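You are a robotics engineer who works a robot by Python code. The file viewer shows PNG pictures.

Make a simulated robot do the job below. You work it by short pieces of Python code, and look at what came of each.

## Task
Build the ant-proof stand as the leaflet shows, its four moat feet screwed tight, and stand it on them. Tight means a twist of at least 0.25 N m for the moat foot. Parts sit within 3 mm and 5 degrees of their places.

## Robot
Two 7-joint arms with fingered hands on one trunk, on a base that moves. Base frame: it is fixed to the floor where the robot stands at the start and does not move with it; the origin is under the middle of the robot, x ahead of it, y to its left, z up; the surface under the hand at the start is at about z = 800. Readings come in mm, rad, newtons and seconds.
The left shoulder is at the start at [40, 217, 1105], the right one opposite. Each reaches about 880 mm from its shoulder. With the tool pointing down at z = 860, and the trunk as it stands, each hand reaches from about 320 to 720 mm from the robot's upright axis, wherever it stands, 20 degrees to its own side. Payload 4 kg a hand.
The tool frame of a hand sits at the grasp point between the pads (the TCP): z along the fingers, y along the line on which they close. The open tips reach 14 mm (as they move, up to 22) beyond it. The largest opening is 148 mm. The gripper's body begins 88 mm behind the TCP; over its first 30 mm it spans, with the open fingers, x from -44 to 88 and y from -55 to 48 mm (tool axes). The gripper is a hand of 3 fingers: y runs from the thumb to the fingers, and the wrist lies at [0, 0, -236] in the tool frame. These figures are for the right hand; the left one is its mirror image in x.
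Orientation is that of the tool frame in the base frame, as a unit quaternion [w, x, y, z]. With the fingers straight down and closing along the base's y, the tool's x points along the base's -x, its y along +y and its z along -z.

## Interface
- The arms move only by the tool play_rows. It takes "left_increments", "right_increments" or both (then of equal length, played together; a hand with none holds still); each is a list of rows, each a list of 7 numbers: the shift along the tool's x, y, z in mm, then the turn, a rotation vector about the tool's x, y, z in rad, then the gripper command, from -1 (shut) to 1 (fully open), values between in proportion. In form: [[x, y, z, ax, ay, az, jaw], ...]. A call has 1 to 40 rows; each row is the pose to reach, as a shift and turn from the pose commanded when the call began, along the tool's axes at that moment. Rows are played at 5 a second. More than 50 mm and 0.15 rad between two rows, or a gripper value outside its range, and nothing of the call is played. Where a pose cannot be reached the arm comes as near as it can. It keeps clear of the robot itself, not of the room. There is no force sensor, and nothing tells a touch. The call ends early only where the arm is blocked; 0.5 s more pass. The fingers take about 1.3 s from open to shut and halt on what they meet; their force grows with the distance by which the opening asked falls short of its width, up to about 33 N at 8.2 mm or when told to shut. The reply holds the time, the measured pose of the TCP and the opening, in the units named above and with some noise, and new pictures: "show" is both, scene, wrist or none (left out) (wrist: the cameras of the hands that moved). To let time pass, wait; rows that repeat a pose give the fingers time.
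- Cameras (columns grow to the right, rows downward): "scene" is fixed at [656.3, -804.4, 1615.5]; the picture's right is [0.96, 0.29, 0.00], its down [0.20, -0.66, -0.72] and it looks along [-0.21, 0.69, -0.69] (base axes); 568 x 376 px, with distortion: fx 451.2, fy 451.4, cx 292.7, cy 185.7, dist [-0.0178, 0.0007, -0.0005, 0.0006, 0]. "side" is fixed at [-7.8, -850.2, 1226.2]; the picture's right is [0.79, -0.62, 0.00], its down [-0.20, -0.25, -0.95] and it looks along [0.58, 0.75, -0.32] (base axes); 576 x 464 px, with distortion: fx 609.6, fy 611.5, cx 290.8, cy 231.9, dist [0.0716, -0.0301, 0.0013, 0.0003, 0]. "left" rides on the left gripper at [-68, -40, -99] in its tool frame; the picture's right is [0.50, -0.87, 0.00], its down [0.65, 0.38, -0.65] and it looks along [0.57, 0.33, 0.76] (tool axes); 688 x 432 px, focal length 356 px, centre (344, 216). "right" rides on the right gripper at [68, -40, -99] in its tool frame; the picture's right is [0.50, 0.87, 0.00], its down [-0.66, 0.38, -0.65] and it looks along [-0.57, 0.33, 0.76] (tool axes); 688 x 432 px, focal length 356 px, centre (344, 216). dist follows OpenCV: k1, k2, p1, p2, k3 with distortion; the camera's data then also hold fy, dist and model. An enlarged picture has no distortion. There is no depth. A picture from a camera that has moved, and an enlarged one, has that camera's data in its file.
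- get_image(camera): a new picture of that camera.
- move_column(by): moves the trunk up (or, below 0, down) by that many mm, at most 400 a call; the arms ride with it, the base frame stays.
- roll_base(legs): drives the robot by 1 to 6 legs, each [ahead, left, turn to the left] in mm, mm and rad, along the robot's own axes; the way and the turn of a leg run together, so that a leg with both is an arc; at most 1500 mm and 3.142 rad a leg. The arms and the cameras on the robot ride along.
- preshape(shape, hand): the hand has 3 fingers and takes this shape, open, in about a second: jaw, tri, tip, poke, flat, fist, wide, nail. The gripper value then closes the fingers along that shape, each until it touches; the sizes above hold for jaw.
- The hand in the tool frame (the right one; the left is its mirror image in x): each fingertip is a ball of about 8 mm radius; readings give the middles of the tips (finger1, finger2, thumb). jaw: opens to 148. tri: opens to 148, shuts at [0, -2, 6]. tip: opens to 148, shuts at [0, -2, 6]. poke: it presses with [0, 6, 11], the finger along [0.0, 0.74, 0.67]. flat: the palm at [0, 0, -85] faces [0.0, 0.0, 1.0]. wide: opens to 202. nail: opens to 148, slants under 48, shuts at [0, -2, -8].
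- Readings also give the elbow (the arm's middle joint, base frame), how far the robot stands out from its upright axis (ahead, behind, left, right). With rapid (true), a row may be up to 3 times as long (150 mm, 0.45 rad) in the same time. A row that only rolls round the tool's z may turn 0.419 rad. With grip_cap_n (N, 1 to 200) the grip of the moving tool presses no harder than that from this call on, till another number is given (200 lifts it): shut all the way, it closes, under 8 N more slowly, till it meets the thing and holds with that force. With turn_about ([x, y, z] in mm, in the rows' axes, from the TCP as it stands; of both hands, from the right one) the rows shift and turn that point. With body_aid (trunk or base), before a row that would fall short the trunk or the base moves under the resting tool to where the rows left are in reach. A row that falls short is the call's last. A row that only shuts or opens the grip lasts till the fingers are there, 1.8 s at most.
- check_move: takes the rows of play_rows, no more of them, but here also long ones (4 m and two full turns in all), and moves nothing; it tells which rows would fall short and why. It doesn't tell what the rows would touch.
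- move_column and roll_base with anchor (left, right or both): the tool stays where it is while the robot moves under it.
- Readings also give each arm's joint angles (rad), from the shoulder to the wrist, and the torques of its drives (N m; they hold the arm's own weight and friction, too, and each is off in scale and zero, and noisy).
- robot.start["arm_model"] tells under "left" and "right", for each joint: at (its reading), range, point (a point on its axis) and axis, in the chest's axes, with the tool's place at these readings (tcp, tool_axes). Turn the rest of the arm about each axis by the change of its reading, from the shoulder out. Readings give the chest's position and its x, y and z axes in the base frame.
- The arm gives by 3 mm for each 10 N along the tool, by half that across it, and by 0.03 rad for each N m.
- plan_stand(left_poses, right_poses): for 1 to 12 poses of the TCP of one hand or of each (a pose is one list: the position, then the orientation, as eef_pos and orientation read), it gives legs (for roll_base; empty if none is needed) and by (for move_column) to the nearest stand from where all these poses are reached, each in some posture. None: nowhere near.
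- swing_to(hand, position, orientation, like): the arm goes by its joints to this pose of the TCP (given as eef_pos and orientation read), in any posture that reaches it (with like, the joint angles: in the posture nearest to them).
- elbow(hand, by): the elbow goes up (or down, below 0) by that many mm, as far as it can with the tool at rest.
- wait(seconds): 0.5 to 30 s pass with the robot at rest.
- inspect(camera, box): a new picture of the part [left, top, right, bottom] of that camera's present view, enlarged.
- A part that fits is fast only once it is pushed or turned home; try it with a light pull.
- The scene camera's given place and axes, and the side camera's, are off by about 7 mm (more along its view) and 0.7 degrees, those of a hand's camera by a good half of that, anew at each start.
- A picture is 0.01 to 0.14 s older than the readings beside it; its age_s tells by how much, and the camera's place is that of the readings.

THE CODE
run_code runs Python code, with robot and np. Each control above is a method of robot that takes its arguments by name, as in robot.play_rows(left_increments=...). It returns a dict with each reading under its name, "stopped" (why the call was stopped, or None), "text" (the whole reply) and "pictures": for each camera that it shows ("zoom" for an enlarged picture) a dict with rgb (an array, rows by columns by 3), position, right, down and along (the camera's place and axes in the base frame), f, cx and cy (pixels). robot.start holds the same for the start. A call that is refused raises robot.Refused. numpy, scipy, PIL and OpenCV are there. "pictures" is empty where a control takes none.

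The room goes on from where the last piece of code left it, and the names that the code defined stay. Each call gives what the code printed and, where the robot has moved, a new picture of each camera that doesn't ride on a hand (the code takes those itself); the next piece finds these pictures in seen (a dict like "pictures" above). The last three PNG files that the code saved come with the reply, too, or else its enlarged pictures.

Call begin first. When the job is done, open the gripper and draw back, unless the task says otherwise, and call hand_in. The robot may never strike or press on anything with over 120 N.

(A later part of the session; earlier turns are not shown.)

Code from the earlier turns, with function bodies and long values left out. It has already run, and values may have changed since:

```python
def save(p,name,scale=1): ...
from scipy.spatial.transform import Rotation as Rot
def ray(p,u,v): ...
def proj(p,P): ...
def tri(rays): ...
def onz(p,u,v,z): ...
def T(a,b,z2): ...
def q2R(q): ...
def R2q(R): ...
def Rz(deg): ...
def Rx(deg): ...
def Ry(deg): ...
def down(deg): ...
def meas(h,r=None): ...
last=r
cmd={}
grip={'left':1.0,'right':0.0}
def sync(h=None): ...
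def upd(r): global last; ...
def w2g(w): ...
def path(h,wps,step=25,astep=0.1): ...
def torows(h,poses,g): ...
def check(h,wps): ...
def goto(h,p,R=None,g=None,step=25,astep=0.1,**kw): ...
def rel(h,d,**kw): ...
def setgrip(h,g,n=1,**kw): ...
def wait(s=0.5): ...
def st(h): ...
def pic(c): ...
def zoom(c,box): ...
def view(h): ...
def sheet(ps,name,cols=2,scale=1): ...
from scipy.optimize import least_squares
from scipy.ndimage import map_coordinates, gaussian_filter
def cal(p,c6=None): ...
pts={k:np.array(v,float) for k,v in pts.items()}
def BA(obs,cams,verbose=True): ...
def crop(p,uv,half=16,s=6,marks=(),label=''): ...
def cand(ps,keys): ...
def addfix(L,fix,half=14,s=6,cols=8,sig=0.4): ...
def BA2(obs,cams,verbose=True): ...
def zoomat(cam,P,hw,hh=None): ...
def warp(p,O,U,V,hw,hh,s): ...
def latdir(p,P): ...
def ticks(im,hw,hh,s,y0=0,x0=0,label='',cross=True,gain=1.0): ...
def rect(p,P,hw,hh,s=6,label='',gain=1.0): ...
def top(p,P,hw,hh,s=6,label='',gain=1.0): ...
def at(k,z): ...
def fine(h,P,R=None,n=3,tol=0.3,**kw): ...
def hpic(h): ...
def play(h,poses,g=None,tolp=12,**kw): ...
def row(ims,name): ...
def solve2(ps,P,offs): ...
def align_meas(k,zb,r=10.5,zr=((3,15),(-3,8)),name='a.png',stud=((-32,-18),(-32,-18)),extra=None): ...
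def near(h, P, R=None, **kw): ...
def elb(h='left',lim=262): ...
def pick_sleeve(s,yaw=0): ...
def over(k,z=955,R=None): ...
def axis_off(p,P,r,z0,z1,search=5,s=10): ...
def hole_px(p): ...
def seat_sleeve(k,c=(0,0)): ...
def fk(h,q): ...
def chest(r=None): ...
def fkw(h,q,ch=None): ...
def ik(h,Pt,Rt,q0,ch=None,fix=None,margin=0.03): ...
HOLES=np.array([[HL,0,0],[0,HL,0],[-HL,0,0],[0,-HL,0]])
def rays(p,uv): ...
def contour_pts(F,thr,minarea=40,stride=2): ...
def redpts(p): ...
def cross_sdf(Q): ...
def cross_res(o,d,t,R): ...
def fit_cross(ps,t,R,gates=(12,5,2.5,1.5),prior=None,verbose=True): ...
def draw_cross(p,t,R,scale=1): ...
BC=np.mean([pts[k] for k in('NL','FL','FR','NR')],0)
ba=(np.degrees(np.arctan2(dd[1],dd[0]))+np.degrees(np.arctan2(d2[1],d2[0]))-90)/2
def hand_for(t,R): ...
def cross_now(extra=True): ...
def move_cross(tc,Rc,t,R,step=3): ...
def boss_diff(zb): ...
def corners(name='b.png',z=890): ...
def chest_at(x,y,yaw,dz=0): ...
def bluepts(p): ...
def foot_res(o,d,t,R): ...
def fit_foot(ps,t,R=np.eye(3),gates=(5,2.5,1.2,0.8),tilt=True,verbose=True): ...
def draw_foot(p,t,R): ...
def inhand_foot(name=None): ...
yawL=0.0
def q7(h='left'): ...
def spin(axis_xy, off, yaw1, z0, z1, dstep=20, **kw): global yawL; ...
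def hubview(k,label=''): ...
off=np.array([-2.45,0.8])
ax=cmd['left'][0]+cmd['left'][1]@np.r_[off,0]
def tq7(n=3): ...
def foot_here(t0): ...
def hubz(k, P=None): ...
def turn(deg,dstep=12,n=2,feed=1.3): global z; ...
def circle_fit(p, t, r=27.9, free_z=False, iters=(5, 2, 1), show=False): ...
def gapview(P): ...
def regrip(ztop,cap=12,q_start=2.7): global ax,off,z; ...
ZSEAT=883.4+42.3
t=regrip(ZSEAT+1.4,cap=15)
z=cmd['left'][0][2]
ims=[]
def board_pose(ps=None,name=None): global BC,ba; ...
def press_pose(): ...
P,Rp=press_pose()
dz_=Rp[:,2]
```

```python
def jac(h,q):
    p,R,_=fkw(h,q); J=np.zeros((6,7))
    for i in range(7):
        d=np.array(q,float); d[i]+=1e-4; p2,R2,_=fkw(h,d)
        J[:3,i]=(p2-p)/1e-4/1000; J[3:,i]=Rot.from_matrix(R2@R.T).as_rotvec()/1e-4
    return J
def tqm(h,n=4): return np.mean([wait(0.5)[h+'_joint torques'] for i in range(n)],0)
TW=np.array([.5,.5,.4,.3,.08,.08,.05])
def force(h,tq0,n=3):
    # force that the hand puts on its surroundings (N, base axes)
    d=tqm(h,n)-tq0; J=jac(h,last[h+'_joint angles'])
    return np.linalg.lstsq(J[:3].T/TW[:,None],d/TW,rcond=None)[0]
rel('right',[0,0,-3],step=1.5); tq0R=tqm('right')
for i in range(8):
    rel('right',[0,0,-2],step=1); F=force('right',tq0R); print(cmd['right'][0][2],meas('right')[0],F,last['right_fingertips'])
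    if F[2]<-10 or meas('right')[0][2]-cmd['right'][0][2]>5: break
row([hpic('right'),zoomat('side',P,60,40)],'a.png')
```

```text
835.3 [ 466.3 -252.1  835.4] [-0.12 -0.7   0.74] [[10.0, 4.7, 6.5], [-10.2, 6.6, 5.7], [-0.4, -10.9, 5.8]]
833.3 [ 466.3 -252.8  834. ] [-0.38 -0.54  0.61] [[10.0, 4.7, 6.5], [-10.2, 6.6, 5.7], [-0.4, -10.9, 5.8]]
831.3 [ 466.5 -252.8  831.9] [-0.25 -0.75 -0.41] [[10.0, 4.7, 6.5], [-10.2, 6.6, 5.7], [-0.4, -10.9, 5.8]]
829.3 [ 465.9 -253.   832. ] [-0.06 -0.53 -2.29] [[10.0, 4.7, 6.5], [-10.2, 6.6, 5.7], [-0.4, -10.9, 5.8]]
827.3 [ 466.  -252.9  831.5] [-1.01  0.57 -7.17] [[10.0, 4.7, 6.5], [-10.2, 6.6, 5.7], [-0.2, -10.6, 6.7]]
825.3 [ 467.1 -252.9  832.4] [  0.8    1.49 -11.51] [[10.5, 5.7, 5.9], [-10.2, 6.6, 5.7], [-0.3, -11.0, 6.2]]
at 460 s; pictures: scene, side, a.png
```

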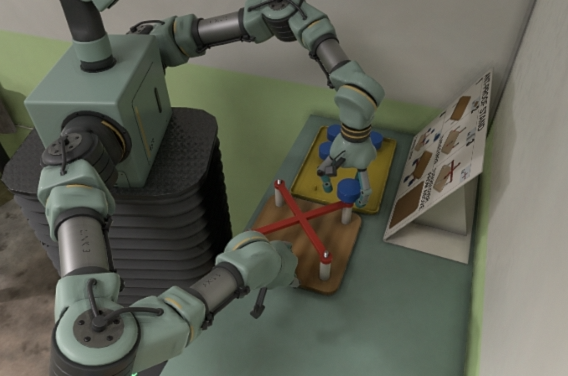

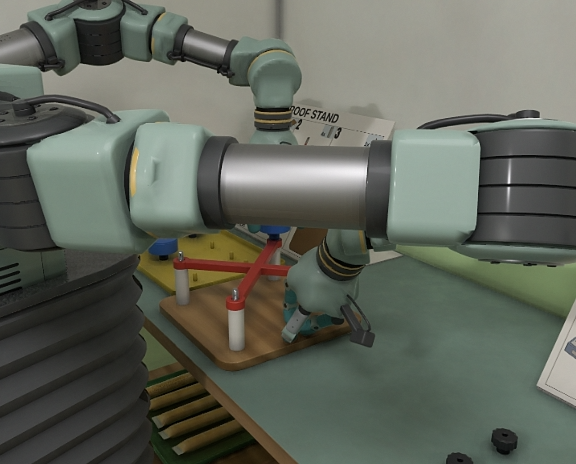

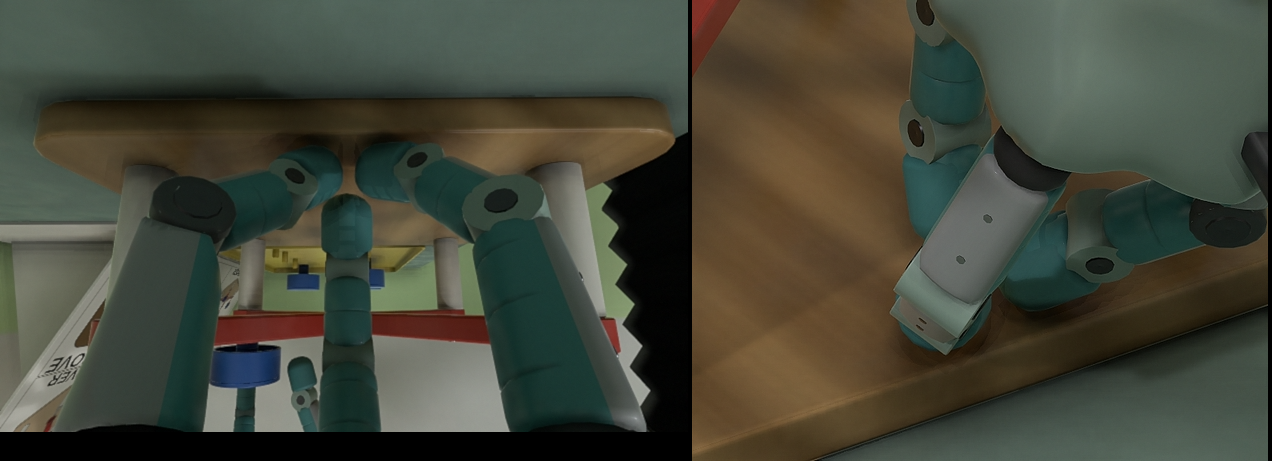

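```python
rel('right',[0,0,-1.5])
t=regrip(ZSEAT+0.3,cap=18,q_start=2.3)
rel('left',[0,0,-0.7]); z=cmd['left'][0][2]
T0=tq7(4)[6]; print('T0',T0)
ims=[gapview(t)]
for i in range(14):
    T7=turn(12,dstep=4,feed=1.5)
    if T7<-0.25: break
ims.append(gapview(t)); row(ims+[hpic('right')],'a.png')
```

```text
regrip: foot [563.23 -70.09 926.  ] dr 0.50 in 0.99 off [-1.59  0.4  -1.7 ] [-1.21  1.83 -1.8 ] w 50.2 [[-29.8, 17.8, 5.6], [26.1, 14.8, 4.7], [0.0, -32.1, 5.0]] q7 2.264
T0 -0.022500000000000003
  turn 12 q7 2.054 err [ 1.1   1.01 -0.15] lag 0.06 tq7 -0.09 tq [19.48  1.07  5.92 -1.46  0.18  0.32]
  turn 12 q7 1.845 err [ 0.71  0.36 -0.5 ] lag -0.09 tq7 -0.11 tq [20.15  1.55  4.63 -1.18  0.04  0.32]
  turn 12 q7 1.639 err [ 0.49  0.08 -0.45] lag 0.05 tq7 -0.13 tq [19.66  1.25  4.4  -1.61  0.03  0.33]
  turn 12 q7 1.426 err [ 1.04  0.66 -0.9 ] lag 0.11 tq7 -0.12 tq [20.89  0.91  4.8  -1.89 -0.33 -0.22]
  turn 12 q7 1.213 err [ 0.67  0.89 -0.85] lag -0.29 tq7 -0.04 tq [20.43  1.42  5.21 -2.99 -0.61 -0.17]
  turn 12 q7 1.012 err [-0.7  -0.26 -0.8 ] lag 0.06 tq7 -0.12 tq [20.24  1.17  4.58 -2.07 -0.31  0.08]
  turn 12 q7 0.794 err [-0.68 -0.1  -0.85] lag -0.21 tq7 -0.06 tq [21.1   2.28  4.3  -2.49 -0.84 -0.09]
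  turn 12 q7 0.593 err [ 0.43  0.24 -0.9 ] lag 0.05 tq7 -0.09 tq [20.88  0.97  4.99 -2.58 -0.82 -0.54]
  turn 12 q7 0.379 err [ 0.14  0.15 -0.75] lag -0.22 tq7 -0.15 tq [21.68  2.08  5.21 -3.17 -0.85 -0.54]
  turn 12 q7 0.173 err [-2.27  0.11  0.2 ] lag -0.31 tq7 -0.14 tq [20.24  1.17  4.87 -3.13 -0.71 -0.58]
  turn 12 q7 -0.037 err [-2.22  0.3   0.15] lag -0.12 tq7 -0.11 tq [20.67  1.77  4.87 -3.18 -1.06 -0.71]
  turn 12 q7 -0.243 err [-1.11 -0.79  0.5 ] lag -0.09 tq7 -0.01 tq [22.09  1.64  5.87 -3.26 -0.95 -0.96]
  turn 12 q7 -0.447 err [-2.17  0.03 -0.45] lag 0.22 tq7 -0.10 tq [20.46  1.04  5.43 -3.17 -0.59 -0.96]
  turn 12 q7 -0.651 err [-2.01  1.16  0.4 ] lag -0.22 tq7 -0.14 tq [20.77  0.81  5.13 -3.77 -0.94 -1.16]
at 501 s; pictures: scene, side, a.png
```

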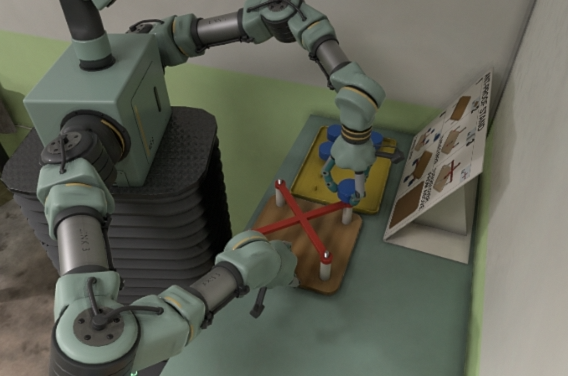

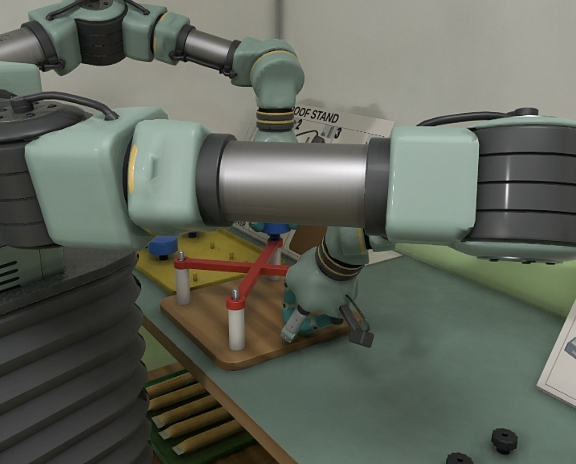

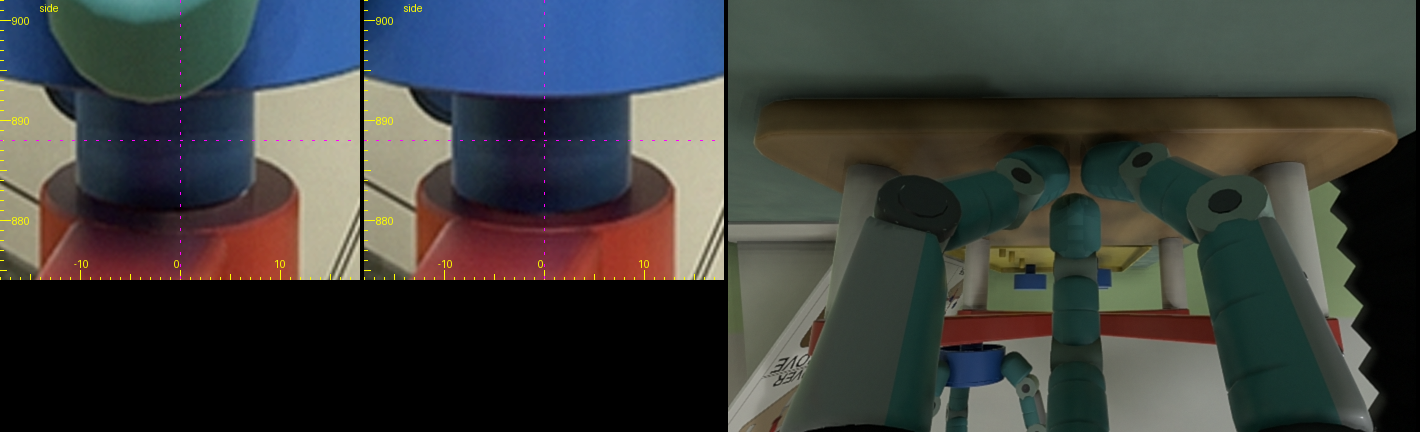

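```python
ims=[]
for i in range(10):
    T7=turn(12,dstep=4,feed=1.5)
    if T7<-0.25: break
ims.append(gapview(t)); row(ims+[zoomat('right',np.r_[t[:2],885],30,25)],'a.png')
```

```text
turn 12 q7 -0.852 err [-1.36  0.19 -0.05] lag 0.05 tq7 -0.07 tq [20.34  0.73  6.3  -2.37 -0.53 -0.95]
  turn 12 q7 -1.063 err [-0.83  2.33 -0.3 ] lag -0.17 tq7 -0.10 tq [20.52 -0.41  6.23 -2.83 -0.45 -1.09]
  turn 12 q7 -1.274 err [-1.44  1.48  0.35] lag -0.09 tq7 -0.10 tq [21.21  0.16  7.06 -2.83 -0.43 -0.88]
  turn 12 q7 -1.478 err [-1.02  1.76  0.2 ] lag 0.16 tq7 -0.14 tq [19.68 -0.22  6.36 -2.35 -0.41 -1.23]
  turn 12 q7 -1.693 err [0.33 3.87 0.25] lag -0.03 tq7 -0.20 tq [20.41 -0.56  6.36 -2.22  0.   -0.72]
  turn 12 q7 -1.902 err [-0.5   2.45 -0.6 ] lag 0.07 tq7 -0.21 tq [20.21 -0.84  6.8  -1.73  0.05 -0.95]
  turn 12 q7 -2.108 err [2.57 2.29 0.85] lag 0.32 tq7 -0.23 tq [20.83 -1.65  7.05 -1.47  0.3  -0.6 ]
  turn 12 q7 -2.306 err [ 1.35  2.64 -0.8 ] lag 0.46 tq7 -0.30 tq [19.98 -1.94  6.89 -0.28  0.77 -0.04]
at 519 s; pictures: scene, side, a.png
```

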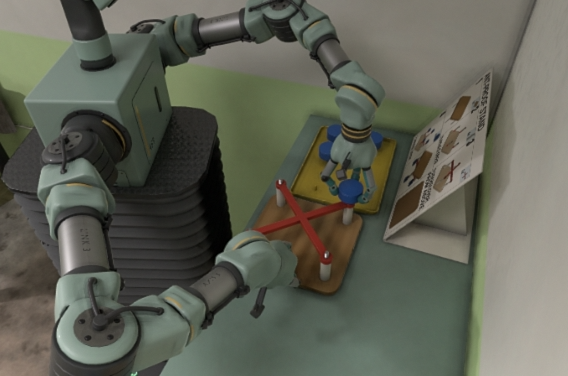

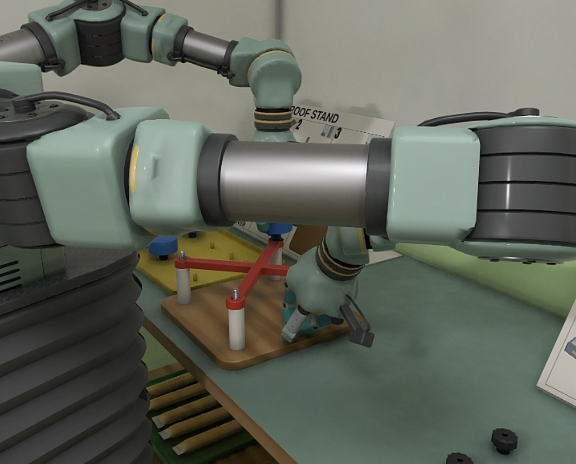

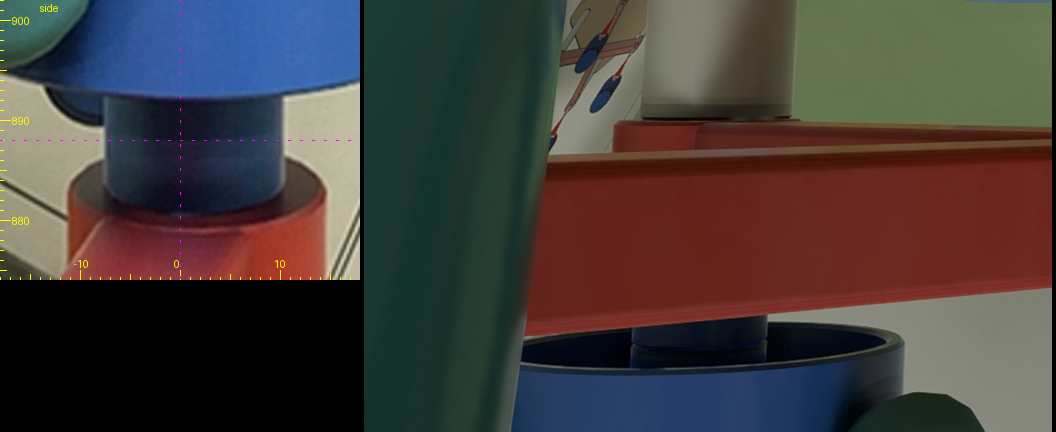

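```python
t=regrip(ZSEAT,cap=18,q_start=1.5)
T0=tq7(4)[6]; print('T0',T0)
for i in range(14):
    T7=turn(10,dstep=4,feed=1.2,n=3)
    if T7<-0.58: break
print(last['left_fingertips'])
row([gapview(t),hpic('left')],'a.png')
```

```text
regrip: foot [565.04 -70.02 925.7 ] dr -0.15 in 0.92 off [-0.81 -1.25 -0.3 ] [-0.52 -1.14 -0.6 ] w 51.2 [[-27.3, 17.5, 4.6], [28.5, 16.1, 4.6], [0.4, -31.8, 4.8]] q7 1.468
T0 -0.09
  turn 10 q7 1.3 err [-0.88 -0.4   0.9 ] lag 0.28 tq7 -0.23 tq [20.39  0.77  4.62 -1.6  -0.28  0.  ]
  turn 10 q7 1.127 err [-0.67 -0.56  0.94] lag 0.28 tq7 -0.27 tq [19.81  0.83  4.85 -1.55 -0.31  0.01]
  turn 10 q7 0.96 err [-0.58 -0.66  0.97] lag 0.33 tq7 -0.34 tq [19.83  0.36  4.83 -1.47 -0.25  0.09]
  turn 10 q7 0.789 err [ 1.1   0.11 -0.1 ] lag 0.62 tq7 -0.50 tq [19.92  1.41  4.06 -1.16 -0.36  0.23]
  turn 10 q7 0.611 err [ 1.34  0.05 -0.16] lag 0.60 tq7 -0.51 tq [20.33  1.62  4.04 -1.73 -0.8  -0.17]
  turn 10 q7 0.445 err [ 1.16  0.06 -0.03] lag 0.75 tq7 -0.58 tq [20.21  1.44  4.2  -1.76 -0.62  0.07]
[[-27.5, 15.8, 5.2], [28.0, 14.7, 5.4], [0.4, -31.8, 4.8]]
at 545 s; pictures: scene, side, a.png
```

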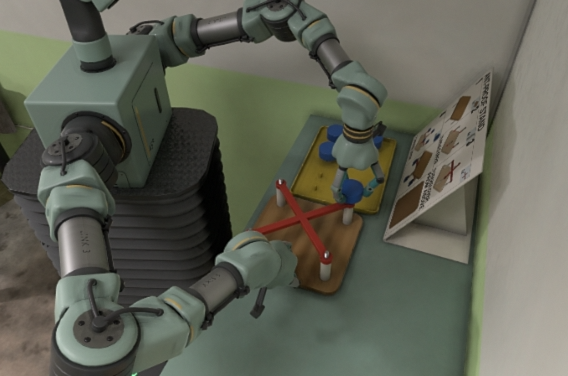

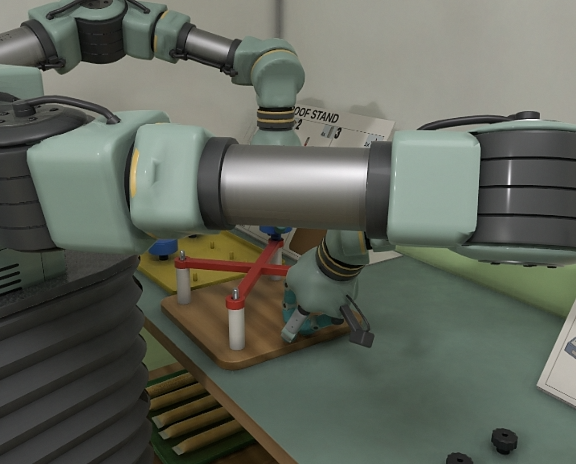

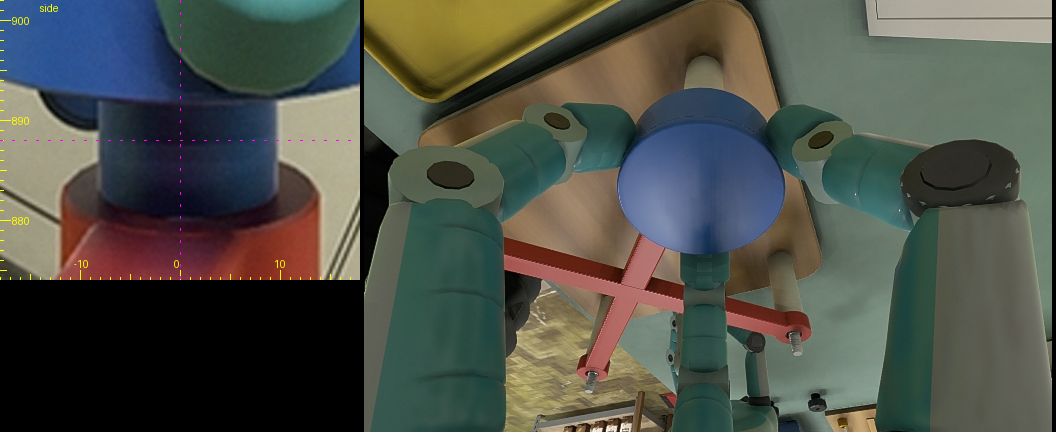

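```python
def release_foot():
    spin(ax,off,yawL+1.0,z,z)      # let the wrist's wind-up relax (the fingers spring back, the foot stays)
    setgrip('left',w2g(74),n=2); rel('left',[0,0,65],step=12)
def unpress():
    P,Rp=cmd['right']; rel('right',[0,0,14],step=4); goto('right',cmd['right'][0]-120*Rp[:,2],step=20)
    goto('right',[520,-470,1060],down(30)); st('right')
def roll_world(dx,dy,dyaw=0):
    th=last['robot x, y, heading'][2]; v=Rz(-np.degrees(th))@[dx,dy,0]
    upd(robot.roll_base(legs=[[float(v[0]),float(v[1]),float(np.radians(dyaw))]])); wait(1); sync(); print('base',last['robot x, y, heading'])
setgrip('left',w2g(74),n=2); rel('left',[0,0,65],step=12)
unpress()
spin(cmd['left'][0],np.zeros(2),0,cmd['left'][0][2],cmd['left'][0][2]); goto('left',[540,40,1000]); st('left')
roll_world(-6,-140)
cmd['left']=(cmd['left'][0],cmd['left'][1]); st('left')
```

```text
right t 554.1 p [ 520.3 -470.4 1057.8] err [ 0.3 -0.4 -2.2] rot err [0.19 0.17 0.02] w 7.9 elbow [313.6, -643.7, 1211.8] 
   q [2.443, 1.237, -2.063, 1.815, -2.084, 2.321, 1.011] tq [8.35, -14.42, 8.24, -2.44, -0.19, -0.05, 0.18]
left t 557.2 p [ 540.5   40.4 1000.8] err [0.5 0.4 0.8] rot err [ 0.11  0.11 -0.23] w 73.6 elbow [312.2, 206.8, 1274.5] 
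   q [2.066, 0.215, -2.009, 1.372, -1.524, 1.658, -1.342] tq [20.3, -0.17, 5.36, -1.6, -0.08, 0.01, -0.14]
base [21.1, -283.1, 0.268]
left t 560.4 p [532.8 -97.1 999.7] err [0. 0. 0.] rot err [0. 0. 0.] w 73.6 elbow [306.3, 68.2, 1274.3] 
   q [2.066, 0.215, -2.009, 1.368, -1.524, 1.658, -1.342] tq [19.17, -1.36, 4.92, -1.28, -0.05, -0.12, -0.11]
at 560 s; pictures: scene, side
```

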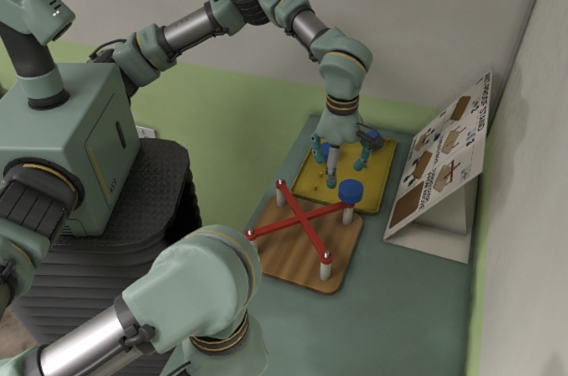

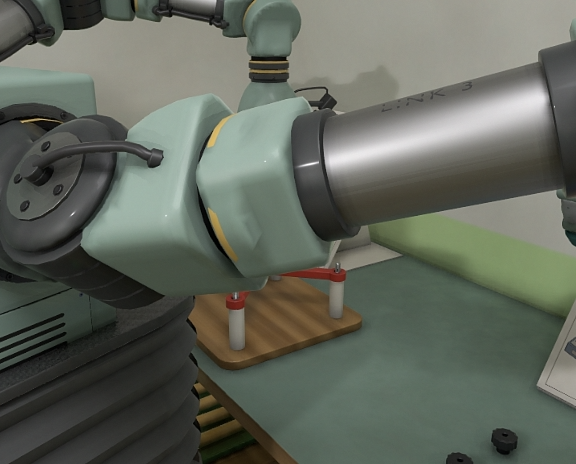

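```python
def pick_foot(k,yaw=0):
    global yawL,off
    goto('left',[500,60,985],down(yaw),g=w2g(78)); yawL=yaw
    P0=at(k,940); mid=(cmd['left'][0]+P0)/2
    goto('left',mid); print('elbow',last['left_elbow']); assert elb()<270
    goto('left',P0); print('elbow',last['left_elbow']); assert elb()<270
    near('left',at(k,880),step=15); assert elb()<275
    t,dr,fr=circle_fit(hpic('left'),pts[k]); print('foot',t,dr,fr); assert fr>0.6 and np.linalg.norm(t-pts[k])<6
    near('left',np.r_[t[:2],850],step=8); rel('left',[0,0,841.5-meas('left')[0][2]],step=3)
    for i in range(3):
        t,dr,fr=circle_fit(hpic('left'),t); ph,Rh=meas('left'); e=t-ph; e[2]=0
        if np.linalg.norm(e)<0.9 or i==2: break
        rel('left',np.clip(e,-4,4)*0.7)
    print('offset',Rh.T@(t-ph)); st('left')
    setgrip('left',-1,n=3,grip_cap_n=10); setgrip('left',-1,n=2,grip_cap_n=15); print(last['left_gripper_width'],last['left_fingertips'])
    assert 47<last['left_gripper_width']<57
    h=843.3-meas('left')[0][2]
    rel('left',[0,0,26],step=5)
    ph,Rh=meas('left'); p=hpic('left'); t,dr,fr=circle_fit(p,ph+[0,0,h+0.5]); o=Rh.T@(t-ph); off=o[:2].copy(); print('in hand',o,dr,fr)
    row([draw_foot(p,t,np.eye(3)),rect('scene',ph,50,50,4,gain=1.4)],'a.png')
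    rel('left',[0,0,125]); print('elbow',last['left_elbow'])
pick_foot('Fnr')
goto('left',[480,80,1000]); st('left')
```

```text
elbow [217.3, 201.8, 1247.1]
elbow [194.7, 222.8, 1234.1]
foot [465.67 154.81 843.3 ] 0.14018332225597493 0.82
offset [-0.41  1.26 -2.5 ]
left t 571.5 p [464.3 154.3 840.8] err [-0.8  -0.16  0.3 ] rot err [-0.    0.11  0.11] w 77.8 elbow [211.7, 226.7, 1182.1] 
   q [1.868, 0.749, -2.196, 1.539, -1.714, 1.379, -1.557] tq [17.72, -4.33, 6.26, -1.06, -0.05, -0.06, -0.1]
52.3 [[-27.7, 16.1, 4.7], [27.5, 15.4, 5.8], [-0.3, -33.4, 5.3]]
in hand [ 1.99  1.23 -3.1 ] 0.6870037657747522 1.0
elbow [188.5, 212.7, 1259.7]
left t 578.5 p [480.   79.3 998.9] err [ 0.  -0.7 -1.1] rot err [0.11 0.23 0.11] w 52.4 elbow [219.1, 183.1, 1274.7] 
   q [2.157, 0.602, -2.149, 1.536, -1.587, 1.669, -1.59] tq [18.84, -4.3, 6.59, -0.98, -0.08, -0.16, -0.06]
at 579 s; pictures: scene, side, a.png
```

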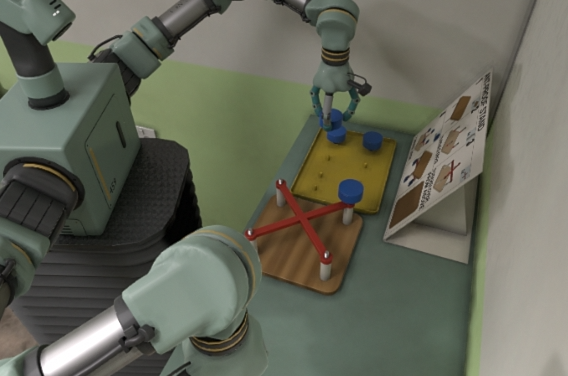

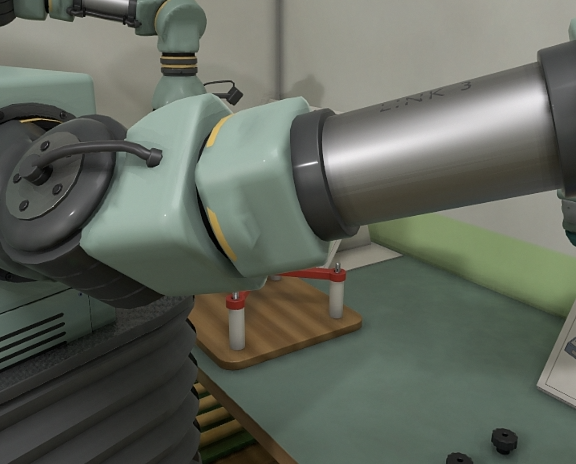

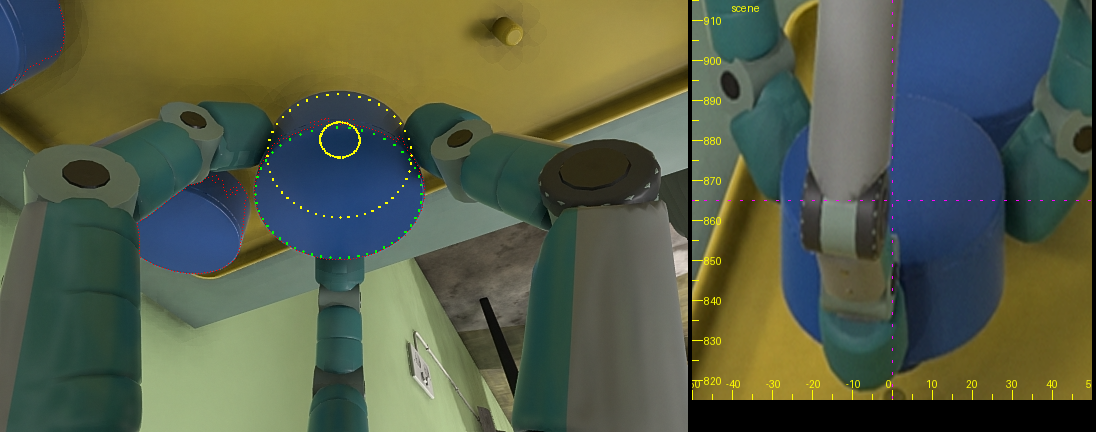

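```python
UD=np.array([[-.866,.5],[.866,.5],[0,-1]])
def tip_off(r=None):
    T_=np.array((r or last)['left_fingertips'])[:,:2]; rr=(T_*UD).sum(1); return 2/3*((rr-rr.mean())@UD)
def cam_off(ztop):
    p=hpic('left'); ph,Rh=p['tcp']; t,dr,fr=circle_fit(p,np.r_[ph[:2],ztop]); c=cal(p)['position']
    t=c+(t-c)*27.9/(27.9+dr-0.1); t,dr,fr=circle_fit(p,t,iters=(1.5,1))
    return t,Rh.T@(t-ph),fr
def foot_over(k):
    global off,yawL
    goto('left',at(k,985),down(0)); yawL=0
    t,o,fr=cam_off(meas('left')[0][2]+5); off=0.6*o[:2]+0.4*tip_off(); print('in hand',o,tip_off(),fr)
    goto('left',at(k,985)-down(0)@np.r_[off,0])
    spin(pts[k],off,yawL+np.degrees(2.6-q7()),985,985,dstep=18)
    zt=897.8+4+42.3+o[2]
    near('left',at(k,zt+4)-down(yawL)@np.r_[off,0],step=8); rel('left',[0,0,-4],step=2); st('left')
def foot_align(k):
    ps=[zoomat(c,at(k,912),40,45) for c in('side','scene')]
    hub=axis_off(ps[0],pts[k],8.9,904,910); s0=axis_off(ps[0],pts[k],4,886,893,3); cup0=axis_off(ps[0],pts[k],28,922,940)
    cup=axis_off(ps[1],pts[k],28,920,942); s1=axis_off(ps[1],pts[k],4,882,888,3); b1=axis_off(ps[1],pts[k],12.9,873,882,3)
    print('side hub',np.array(hub),'cup',np.array(cup0),'stud',np.array(s0),'| scene cup',np.array(cup),'stud',np.array(s1),'boss',np.array(b1))
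    t,o,fr=cam_off(meas('left')[0][2]+5); print('hand cam: foot - stud',t-pts[k],'lat dirs',latdir(ps[0],pts[k])[:2],latdir(ps[1],pts[k])[:2])
    d=solve2(ps,pts[k],[hub[0]-s0[0],cup[0]-s1[0]]); print('foot - stud',d)
    row([rect(p,at(k,912),40,45,7,gain=1.4) for p in ps]+[hpic('left')],'a.png'); return d
goto('left',[480,-130,1005])
roll_world(9,134); st('left')
board_pose(name='b.png')
foot_over('NL'); d=foot_align('NL')
```

```text
base [35.0, -150.4, 0.27]
left t 584.0 p [ 489.     2.5 1004.5] err [0. 0. 0.] rot err [0. 0. 0.] w 52.5 elbow [304.5, 212.8, 1288.6] 
   q [2.108, 0.25, -1.939, 1.621, -1.532, 1.616, -1.105] tq [18.79, -0.52, 5.8, -1.41, -0.06, -0.12, -0.1]
board [ 474.39 -148.71] yaw -4.479113260099275 n [663, 338] {'FL': [565.9, -70.5], 'NL': [396.2, -57.2], 'NR': [382.9, -226.9], 'FR': [552.6, -240.2]}
in hand [ 0.64  0.13 -5.23] [ 0.05 -0.88] 0.845360824742268
left t 591.9 p [394.8 -56.1 938.5] err [-1.03  1.44 -0.37] rot err [ 0.11  0.12 -0.02] w 52.5 elbow [318.9, 195.2, 1273.4] 
   q [2.061, 0.195, -1.913, 2.016, -1.606, 1.388, 2.691] tq [15.86, -0.37, 6.72, -0.57, -0.18, -0.08, 0.06]
side hub [-0.6   8.75 15.51] cup [-2.65 28.1   1.41] stud [ 0.15  3.9  10.68] | scene cup [-0.75 28.1   0.49] stud [0.45 4.   0.34] boss [ 1.5  12.85  0.29]
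hand cam: foot - stud [-0.76  0.97 45.19] lat dirs [ 0.89 -0.46] [0.95 0.33]
foot - stud [-1.1 -0.5]
at 592 s; pictures: scene, side, b.png, a.png
```

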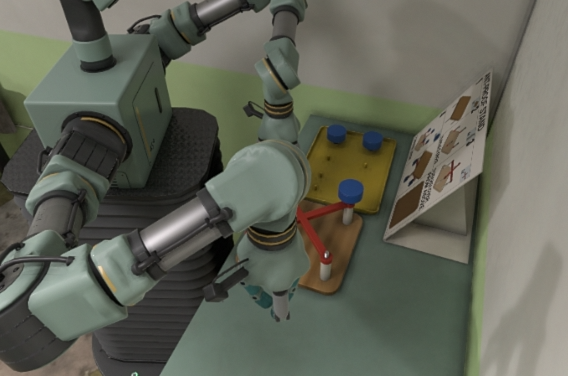

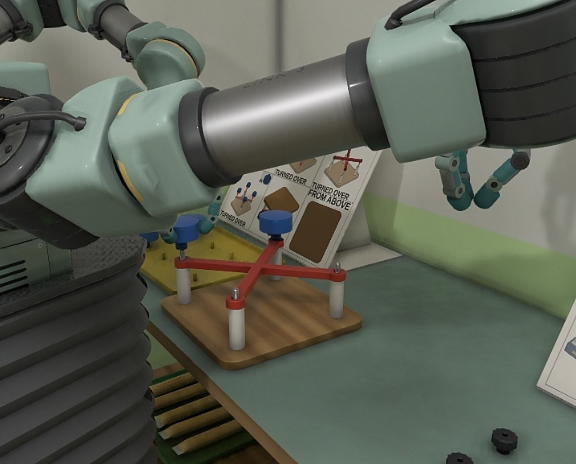

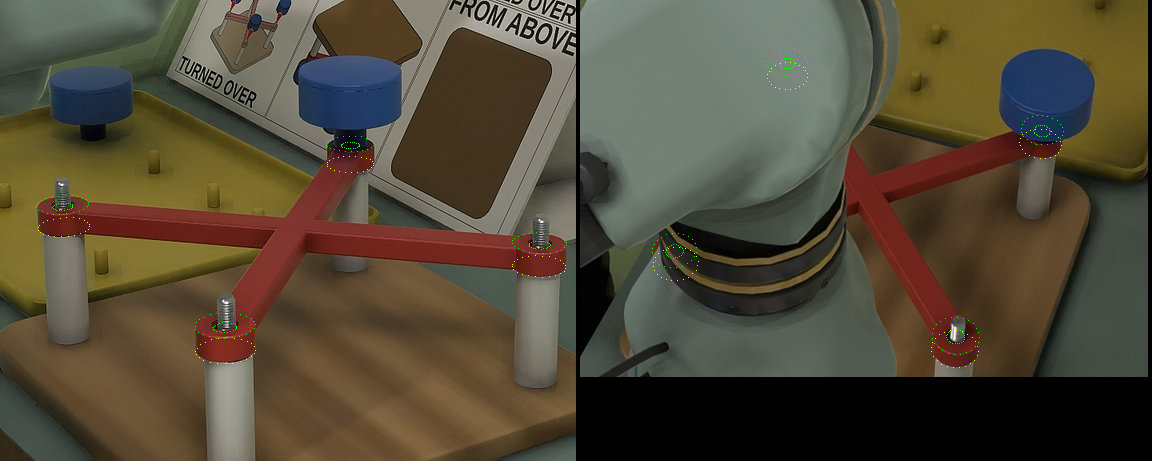

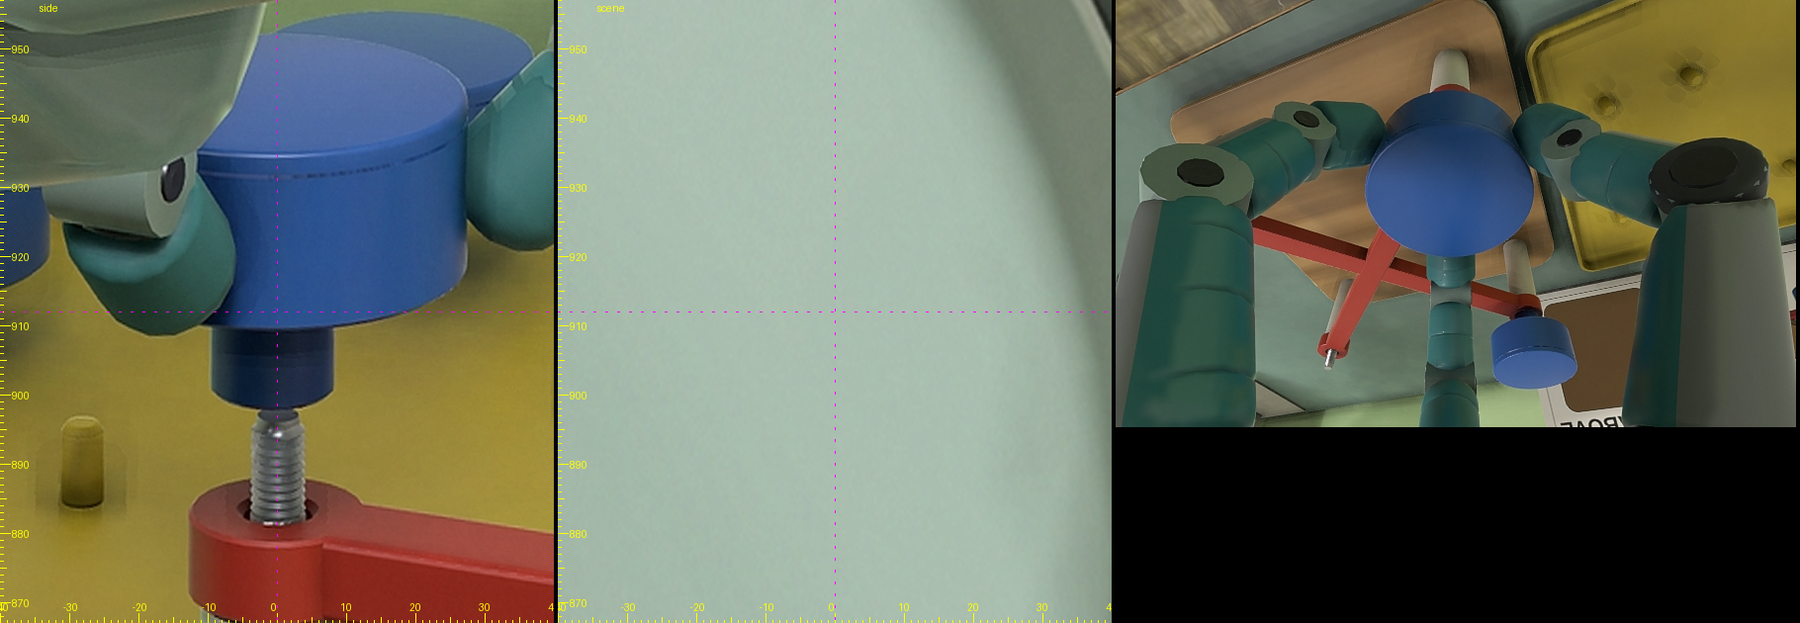

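```python
def press():
    global tq0R
    P,Rp=press_pose(); dz_=Rp[:,2]
    goto('right',[500,-450,1010],down(57),g=-0.9); goto('right',P-120*dz_,Rp)
    near('right',P-40*dz_,step=12); near('right',P+[0,0,8],step=6); rel('right',[0,0,-3],step=1.5); tq0R=tqm('right',3)
    rel('right',[0,0,-7],step=1.5)
    for i in range(6):
        F=force('right',tq0R,2)
        if F[2]<-12 or meas('right')[0][2]-cmd['right'][0][2]>9: break
        rel('right',[0,0,-2],step=1)
    print('press',F,meas('right')[0],cmd['right'][0])
rel('left',[0,0,4]); press(); rel('left',[0.6,-0.3,-3],step=1.5); st('left')
d=foot_align('NL')
```

```text
press [  0.68   3.34 -13.76] [ 466.7 -252.8  831.7] [ 466.26 -252.39  824.3 ]
left t 610.5 p [395.6 -56.9 939.1] err [-0.83  0.94 -0.77] rot err [0.22 0.13 0.1 ] w 52.6 elbow [322.1, 192.7, 1277.1] 
   q [2.049, 0.188, -1.92, 2.011, -1.614, 1.381, 2.698] tq [16.59, 0.12, 5.78, -0.76, -0.27, 0.09, -0.04]
side hub [ 0.15  8.8  14.12] cup [-1.95 28.1   1.03] stud [ 0.15  3.9  10.23] | scene cup [ 0.1  27.85  4.63] stud [ 0.1   3.85 15.92] boss [ 0.4  12.75  7.5 ]
hand cam: foot - stud [ 0.96  0.01 47.23] lat dirs [ 0.89 -0.46] [0.95 0.33]
foot - stud [-0.  0.]
at 611 s; pictures: scene, side, a.png
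```

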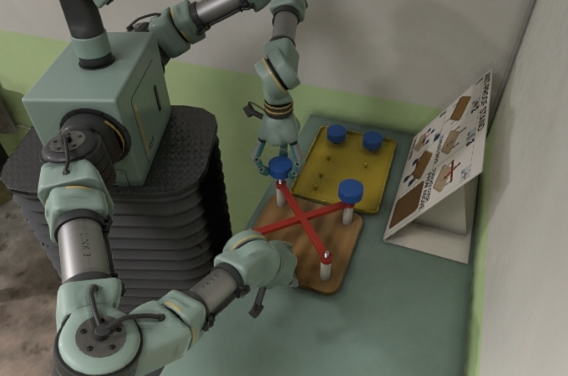

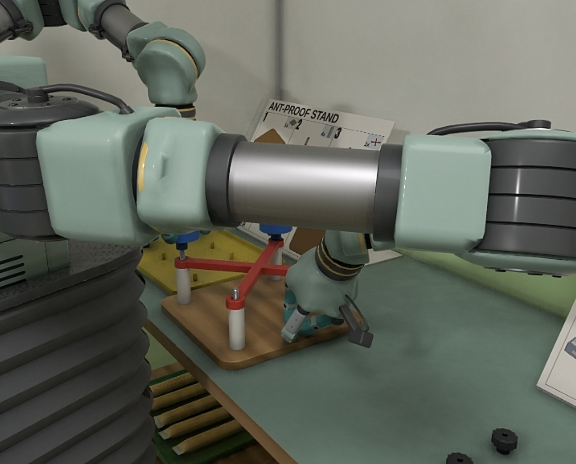

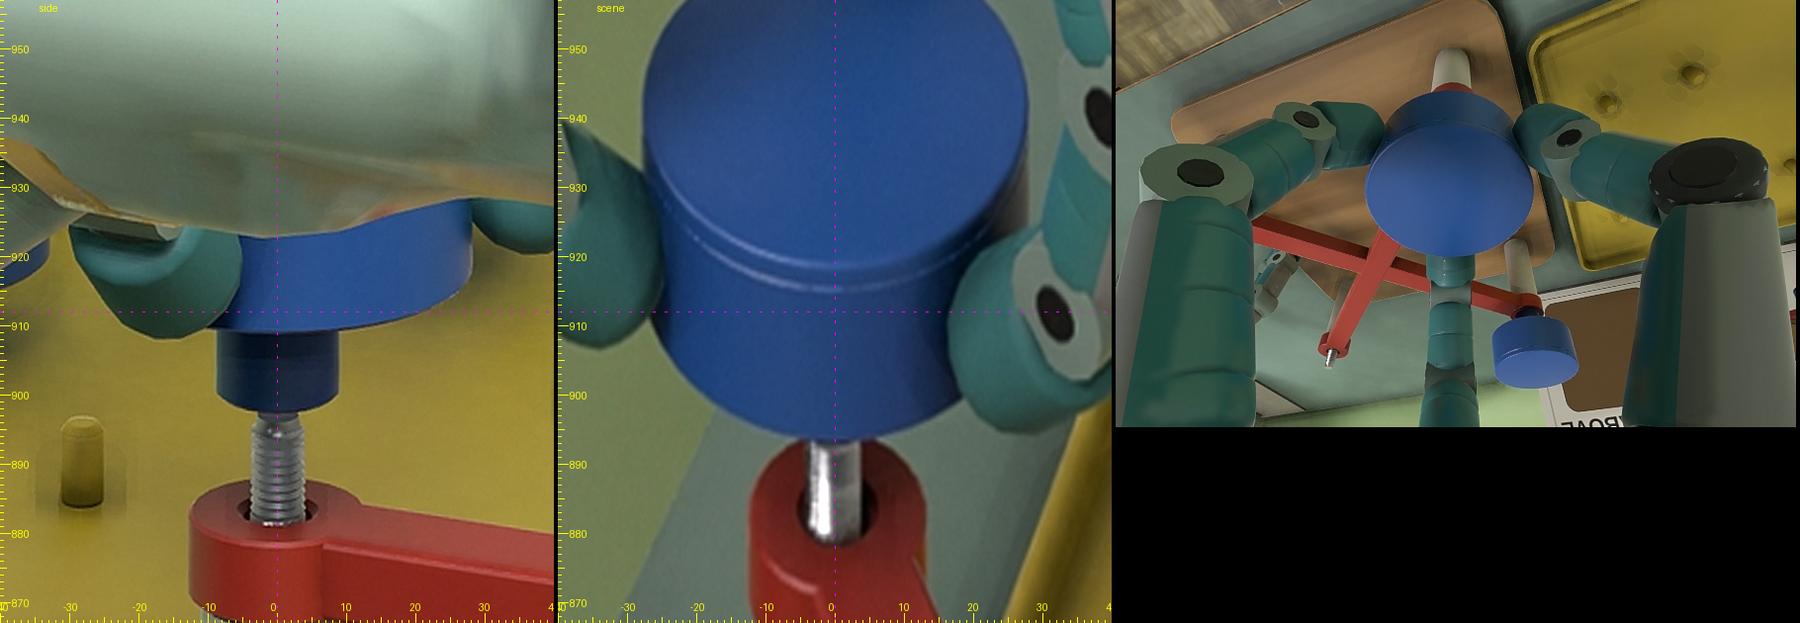

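```python
def land(k,drop):
    global ax,z
    z0=meas('left')[0][2]; rel('left',[0,0,-1],step=1); tq0=tqm('left',3)
    rel('left',[0,0,-5],step=1); F=force('left',tq0,2); print(z0-meas('left')[0][2],F)
    if F[2]>-6:
        rel('left',[0,0,-(drop-7)],step=1)
        for i in range(5):
            F=force('left',tq0,2); print(z0-meas('left')[0][2],F)
            if F[2]<-2.8: break
            rel('left',[0,0,-1.2],step=1)
    ax=cmd['left'][0]+cmd['left'][1]@np.r_[off,0]; z=cmd['left'][0][2]
    row([rect('side',at(k,895),22,22,8,gain=1.6),hpic('left')],'a.png')
land('NL',11.9)
```

```text
7.899999999999977 [-0.68 -0.09  0.99]
11.700000000000045 [-0.08  2.1   1.76]
12.0 [ 1.55  1.3  -1.08]
12.100000000000023 [-0.11  0.96 -1.24]
12.200000000000045 [-0.57  0.1  -4.5 ]
at 623 s; pictures: scene, side, a.png
```

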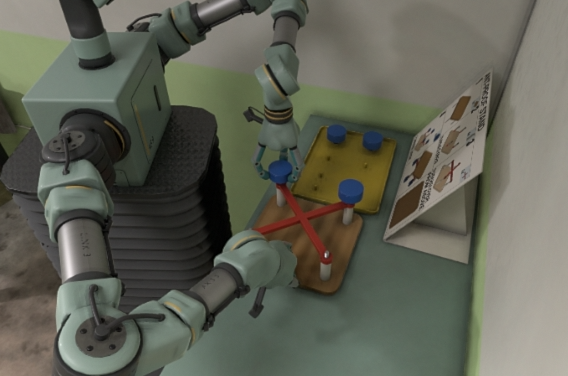

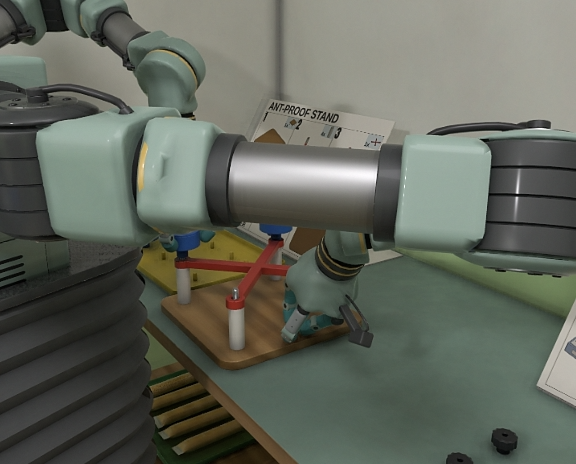

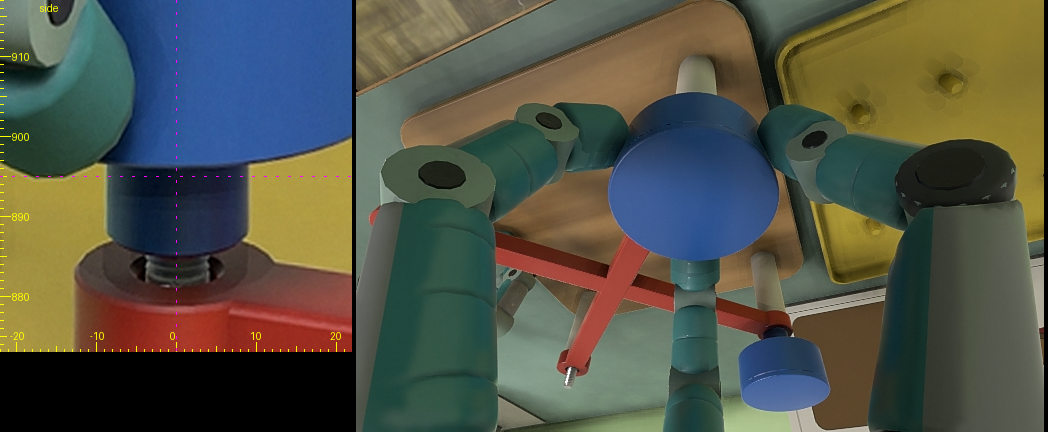

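```python
def regrip(ztop,cap=15,q_start=2.7):
    global ax,z,off
    a=cmd['left'][0]+cmd['left'][1]@np.r_[off,0]; z0=cmd['left'][0][2]
    if grip['left']<-0.5: setgrip('left',w2g(72),n=2)
    a[2]+=ztop-3-meas('left')[0][2]
    goto('left',a); off=np.zeros(2)
    spin(a,off,yawL+np.degrees(q_start-q7()),a[2],a[2],dstep=20); wait(0.5)
    t=np.r_[meas('left')[0][:2],ztop]
    for i in range(3):
        t,dr,fr=circle_fit(hpic('left'),t); ph,Rh=meas('left'); e=t-ph; e[2]-=3
        if np.linalg.norm(e[:2])<0.9 and abs(e[2])<1.5 or i==2: break
        rel('left',np.clip(e,-4,4)*0.7)
    setgrip('left',-1,n=3,grip_cap_n=cap)
    t2,dr,fr=circle_fit(hpic('left'),t); ph,Rh=meas('left'); o2=Rh.T@(t2-ph)
    off=0.5*o2[:2]+0.5*tip_off(); rel('left',[0,0,-0.8]); ax=cmd['left'][0]+cmd['left'][1]@np.r_[off,0]; z=cmd['left'][0][2]
    print('regrip: foot',t2,'dr %.2f in %.2f'%(dr,fr),'off',o2,tip_off(),'w',last['left_gripper_width'],'q7',q7())
    return t2
def run_down(k,total=1330,side=True):
    global cum,t
    ims=[]; t=at(k,ZSEAT+5)
    while cum<total-1:
        if q7()<-2.0: t=regrip(ZSEAT+5.1-cum/360*1.25)
        room=np.degrees(q7()+2.7); d=min(103,room,total-cum)
        T7=turn(d,feed=1.25); cum+=d
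        if T7<-0.3: print('torque early at',cum); break
        if q7()<-2.0 or cum>=total-1: ims.append(gapview(t))
    print('cum',cum); row(ims,'a.png')
cum=0; run_down('NL')
```

```text
turn 103 q7 0.932 err [-1.96 -0.8   0.29] lag 0.05 tq7 -0.12 tq [14.91 -0.49  3.74  0.07 -0.1   0.51]
  turn 103 q7 -0.873 err [-2.16  0.1   0.74] lag 0.10 tq7 -0.07 tq [14.98  0.16  4.08 -1.32 -0.49 -0.04]
  turn 103 q7 -2.667 err [-1.11 -0.09  0.7 ] lag 0.11 tq7 -0.03 tq [14.59 -0.65  4.13 -0.11 -0.11 -0.01]
regrip: foot [395.85 -57.6  929.73] dr 0.08 in 0.95 off [-0.68  0.23 -5.03] [-1.37  0.89] w 49.7 q7 2.704
  turn 103 q7 0.923 err [-0.66  2.05 -0.81] lag 0.30 tq7 -0.11 tq [16.29  0.5   5.8  -0.57  0.03  0.06]
  turn 103 q7 -0.878 err [-0.99  1.85 -1.45] lag 0.04 tq7 -0.03 tq [16.27  0.44  5.09 -1.39 -0.51 -0.24]
  turn 103 q7 -2.686 err [-1.13  0.23 -1.39] lag 0.01 tq7 -0.03 tq [15.47 -0.51  5.86  0.24  0.39  0.18]
regrip: foot [396.28 -57.59 928.65] dr -0.07 in 0.94 off [ 0.06 -1.01 -3.15] [-0.08  0.29] w 50.1 q7 2.702
  turn 103 q7 0.918 err [-0.77 -0.26 -0.97] lag 0.09 tq7 -0.06 tq [16.23  0.41  5.26 -0.41  0.04  0.14]
  turn 103 q7 -0.887 err [-0.55  1.73 -2.41] lag -0.08 tq7 -0.08 tq [16.9   0.55  5.2  -1.53 -0.49 -0.01]
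  turn 103 q7 -2.683 err [-0.64  1.86 -2.45] lag 0.13 tq7 -0.09 tq [16.27 -0.01  5.46 -0.43  0.09  0.14]
regrip: foot [397.69 -57.72 927.58] dr 0.40 in 0.99 off [ 0.05  0.3  -4.78] [-0.89 -0.15] w 51.4 q7 2.69
  turn 103 q7 0.904 err [-1.2   1.76  0.01] lag -0.20 tq7 -0.12 tq [16.99 -0.19  6.41 -2.06 -0.71 -0.58]
  turn 103 q7 -0.894 err [-2.86  2.06 -1.73] lag -0.03 tq7 -0.16 tq [16.38 -0.86  6.96 -2.29 -0.74 -1.03]
  turn 103 q7 -2.695 err [-1.55  2.74 -0.38] lag -0.12 tq7 -0.13 tq [15.57 -1.34  5.84 -0.61 -0.17 -0.61]
regrip: foot [397.27 -57.08 926.51] dr 0.09 in 0.95 off [-0.7  -0.39 -3.11] [-3.24 -0.06] w 51.9 q7 2.695
  turn 94 q7 1.054 err [-2.44  0.95 -1.27] lag -0.43 tq7 -0.14 tq [17.39  1.08  5.71 -1.96 -0.65 -0.03]
cum 1330
at 709 s; pictures: scene, side, a.png
```

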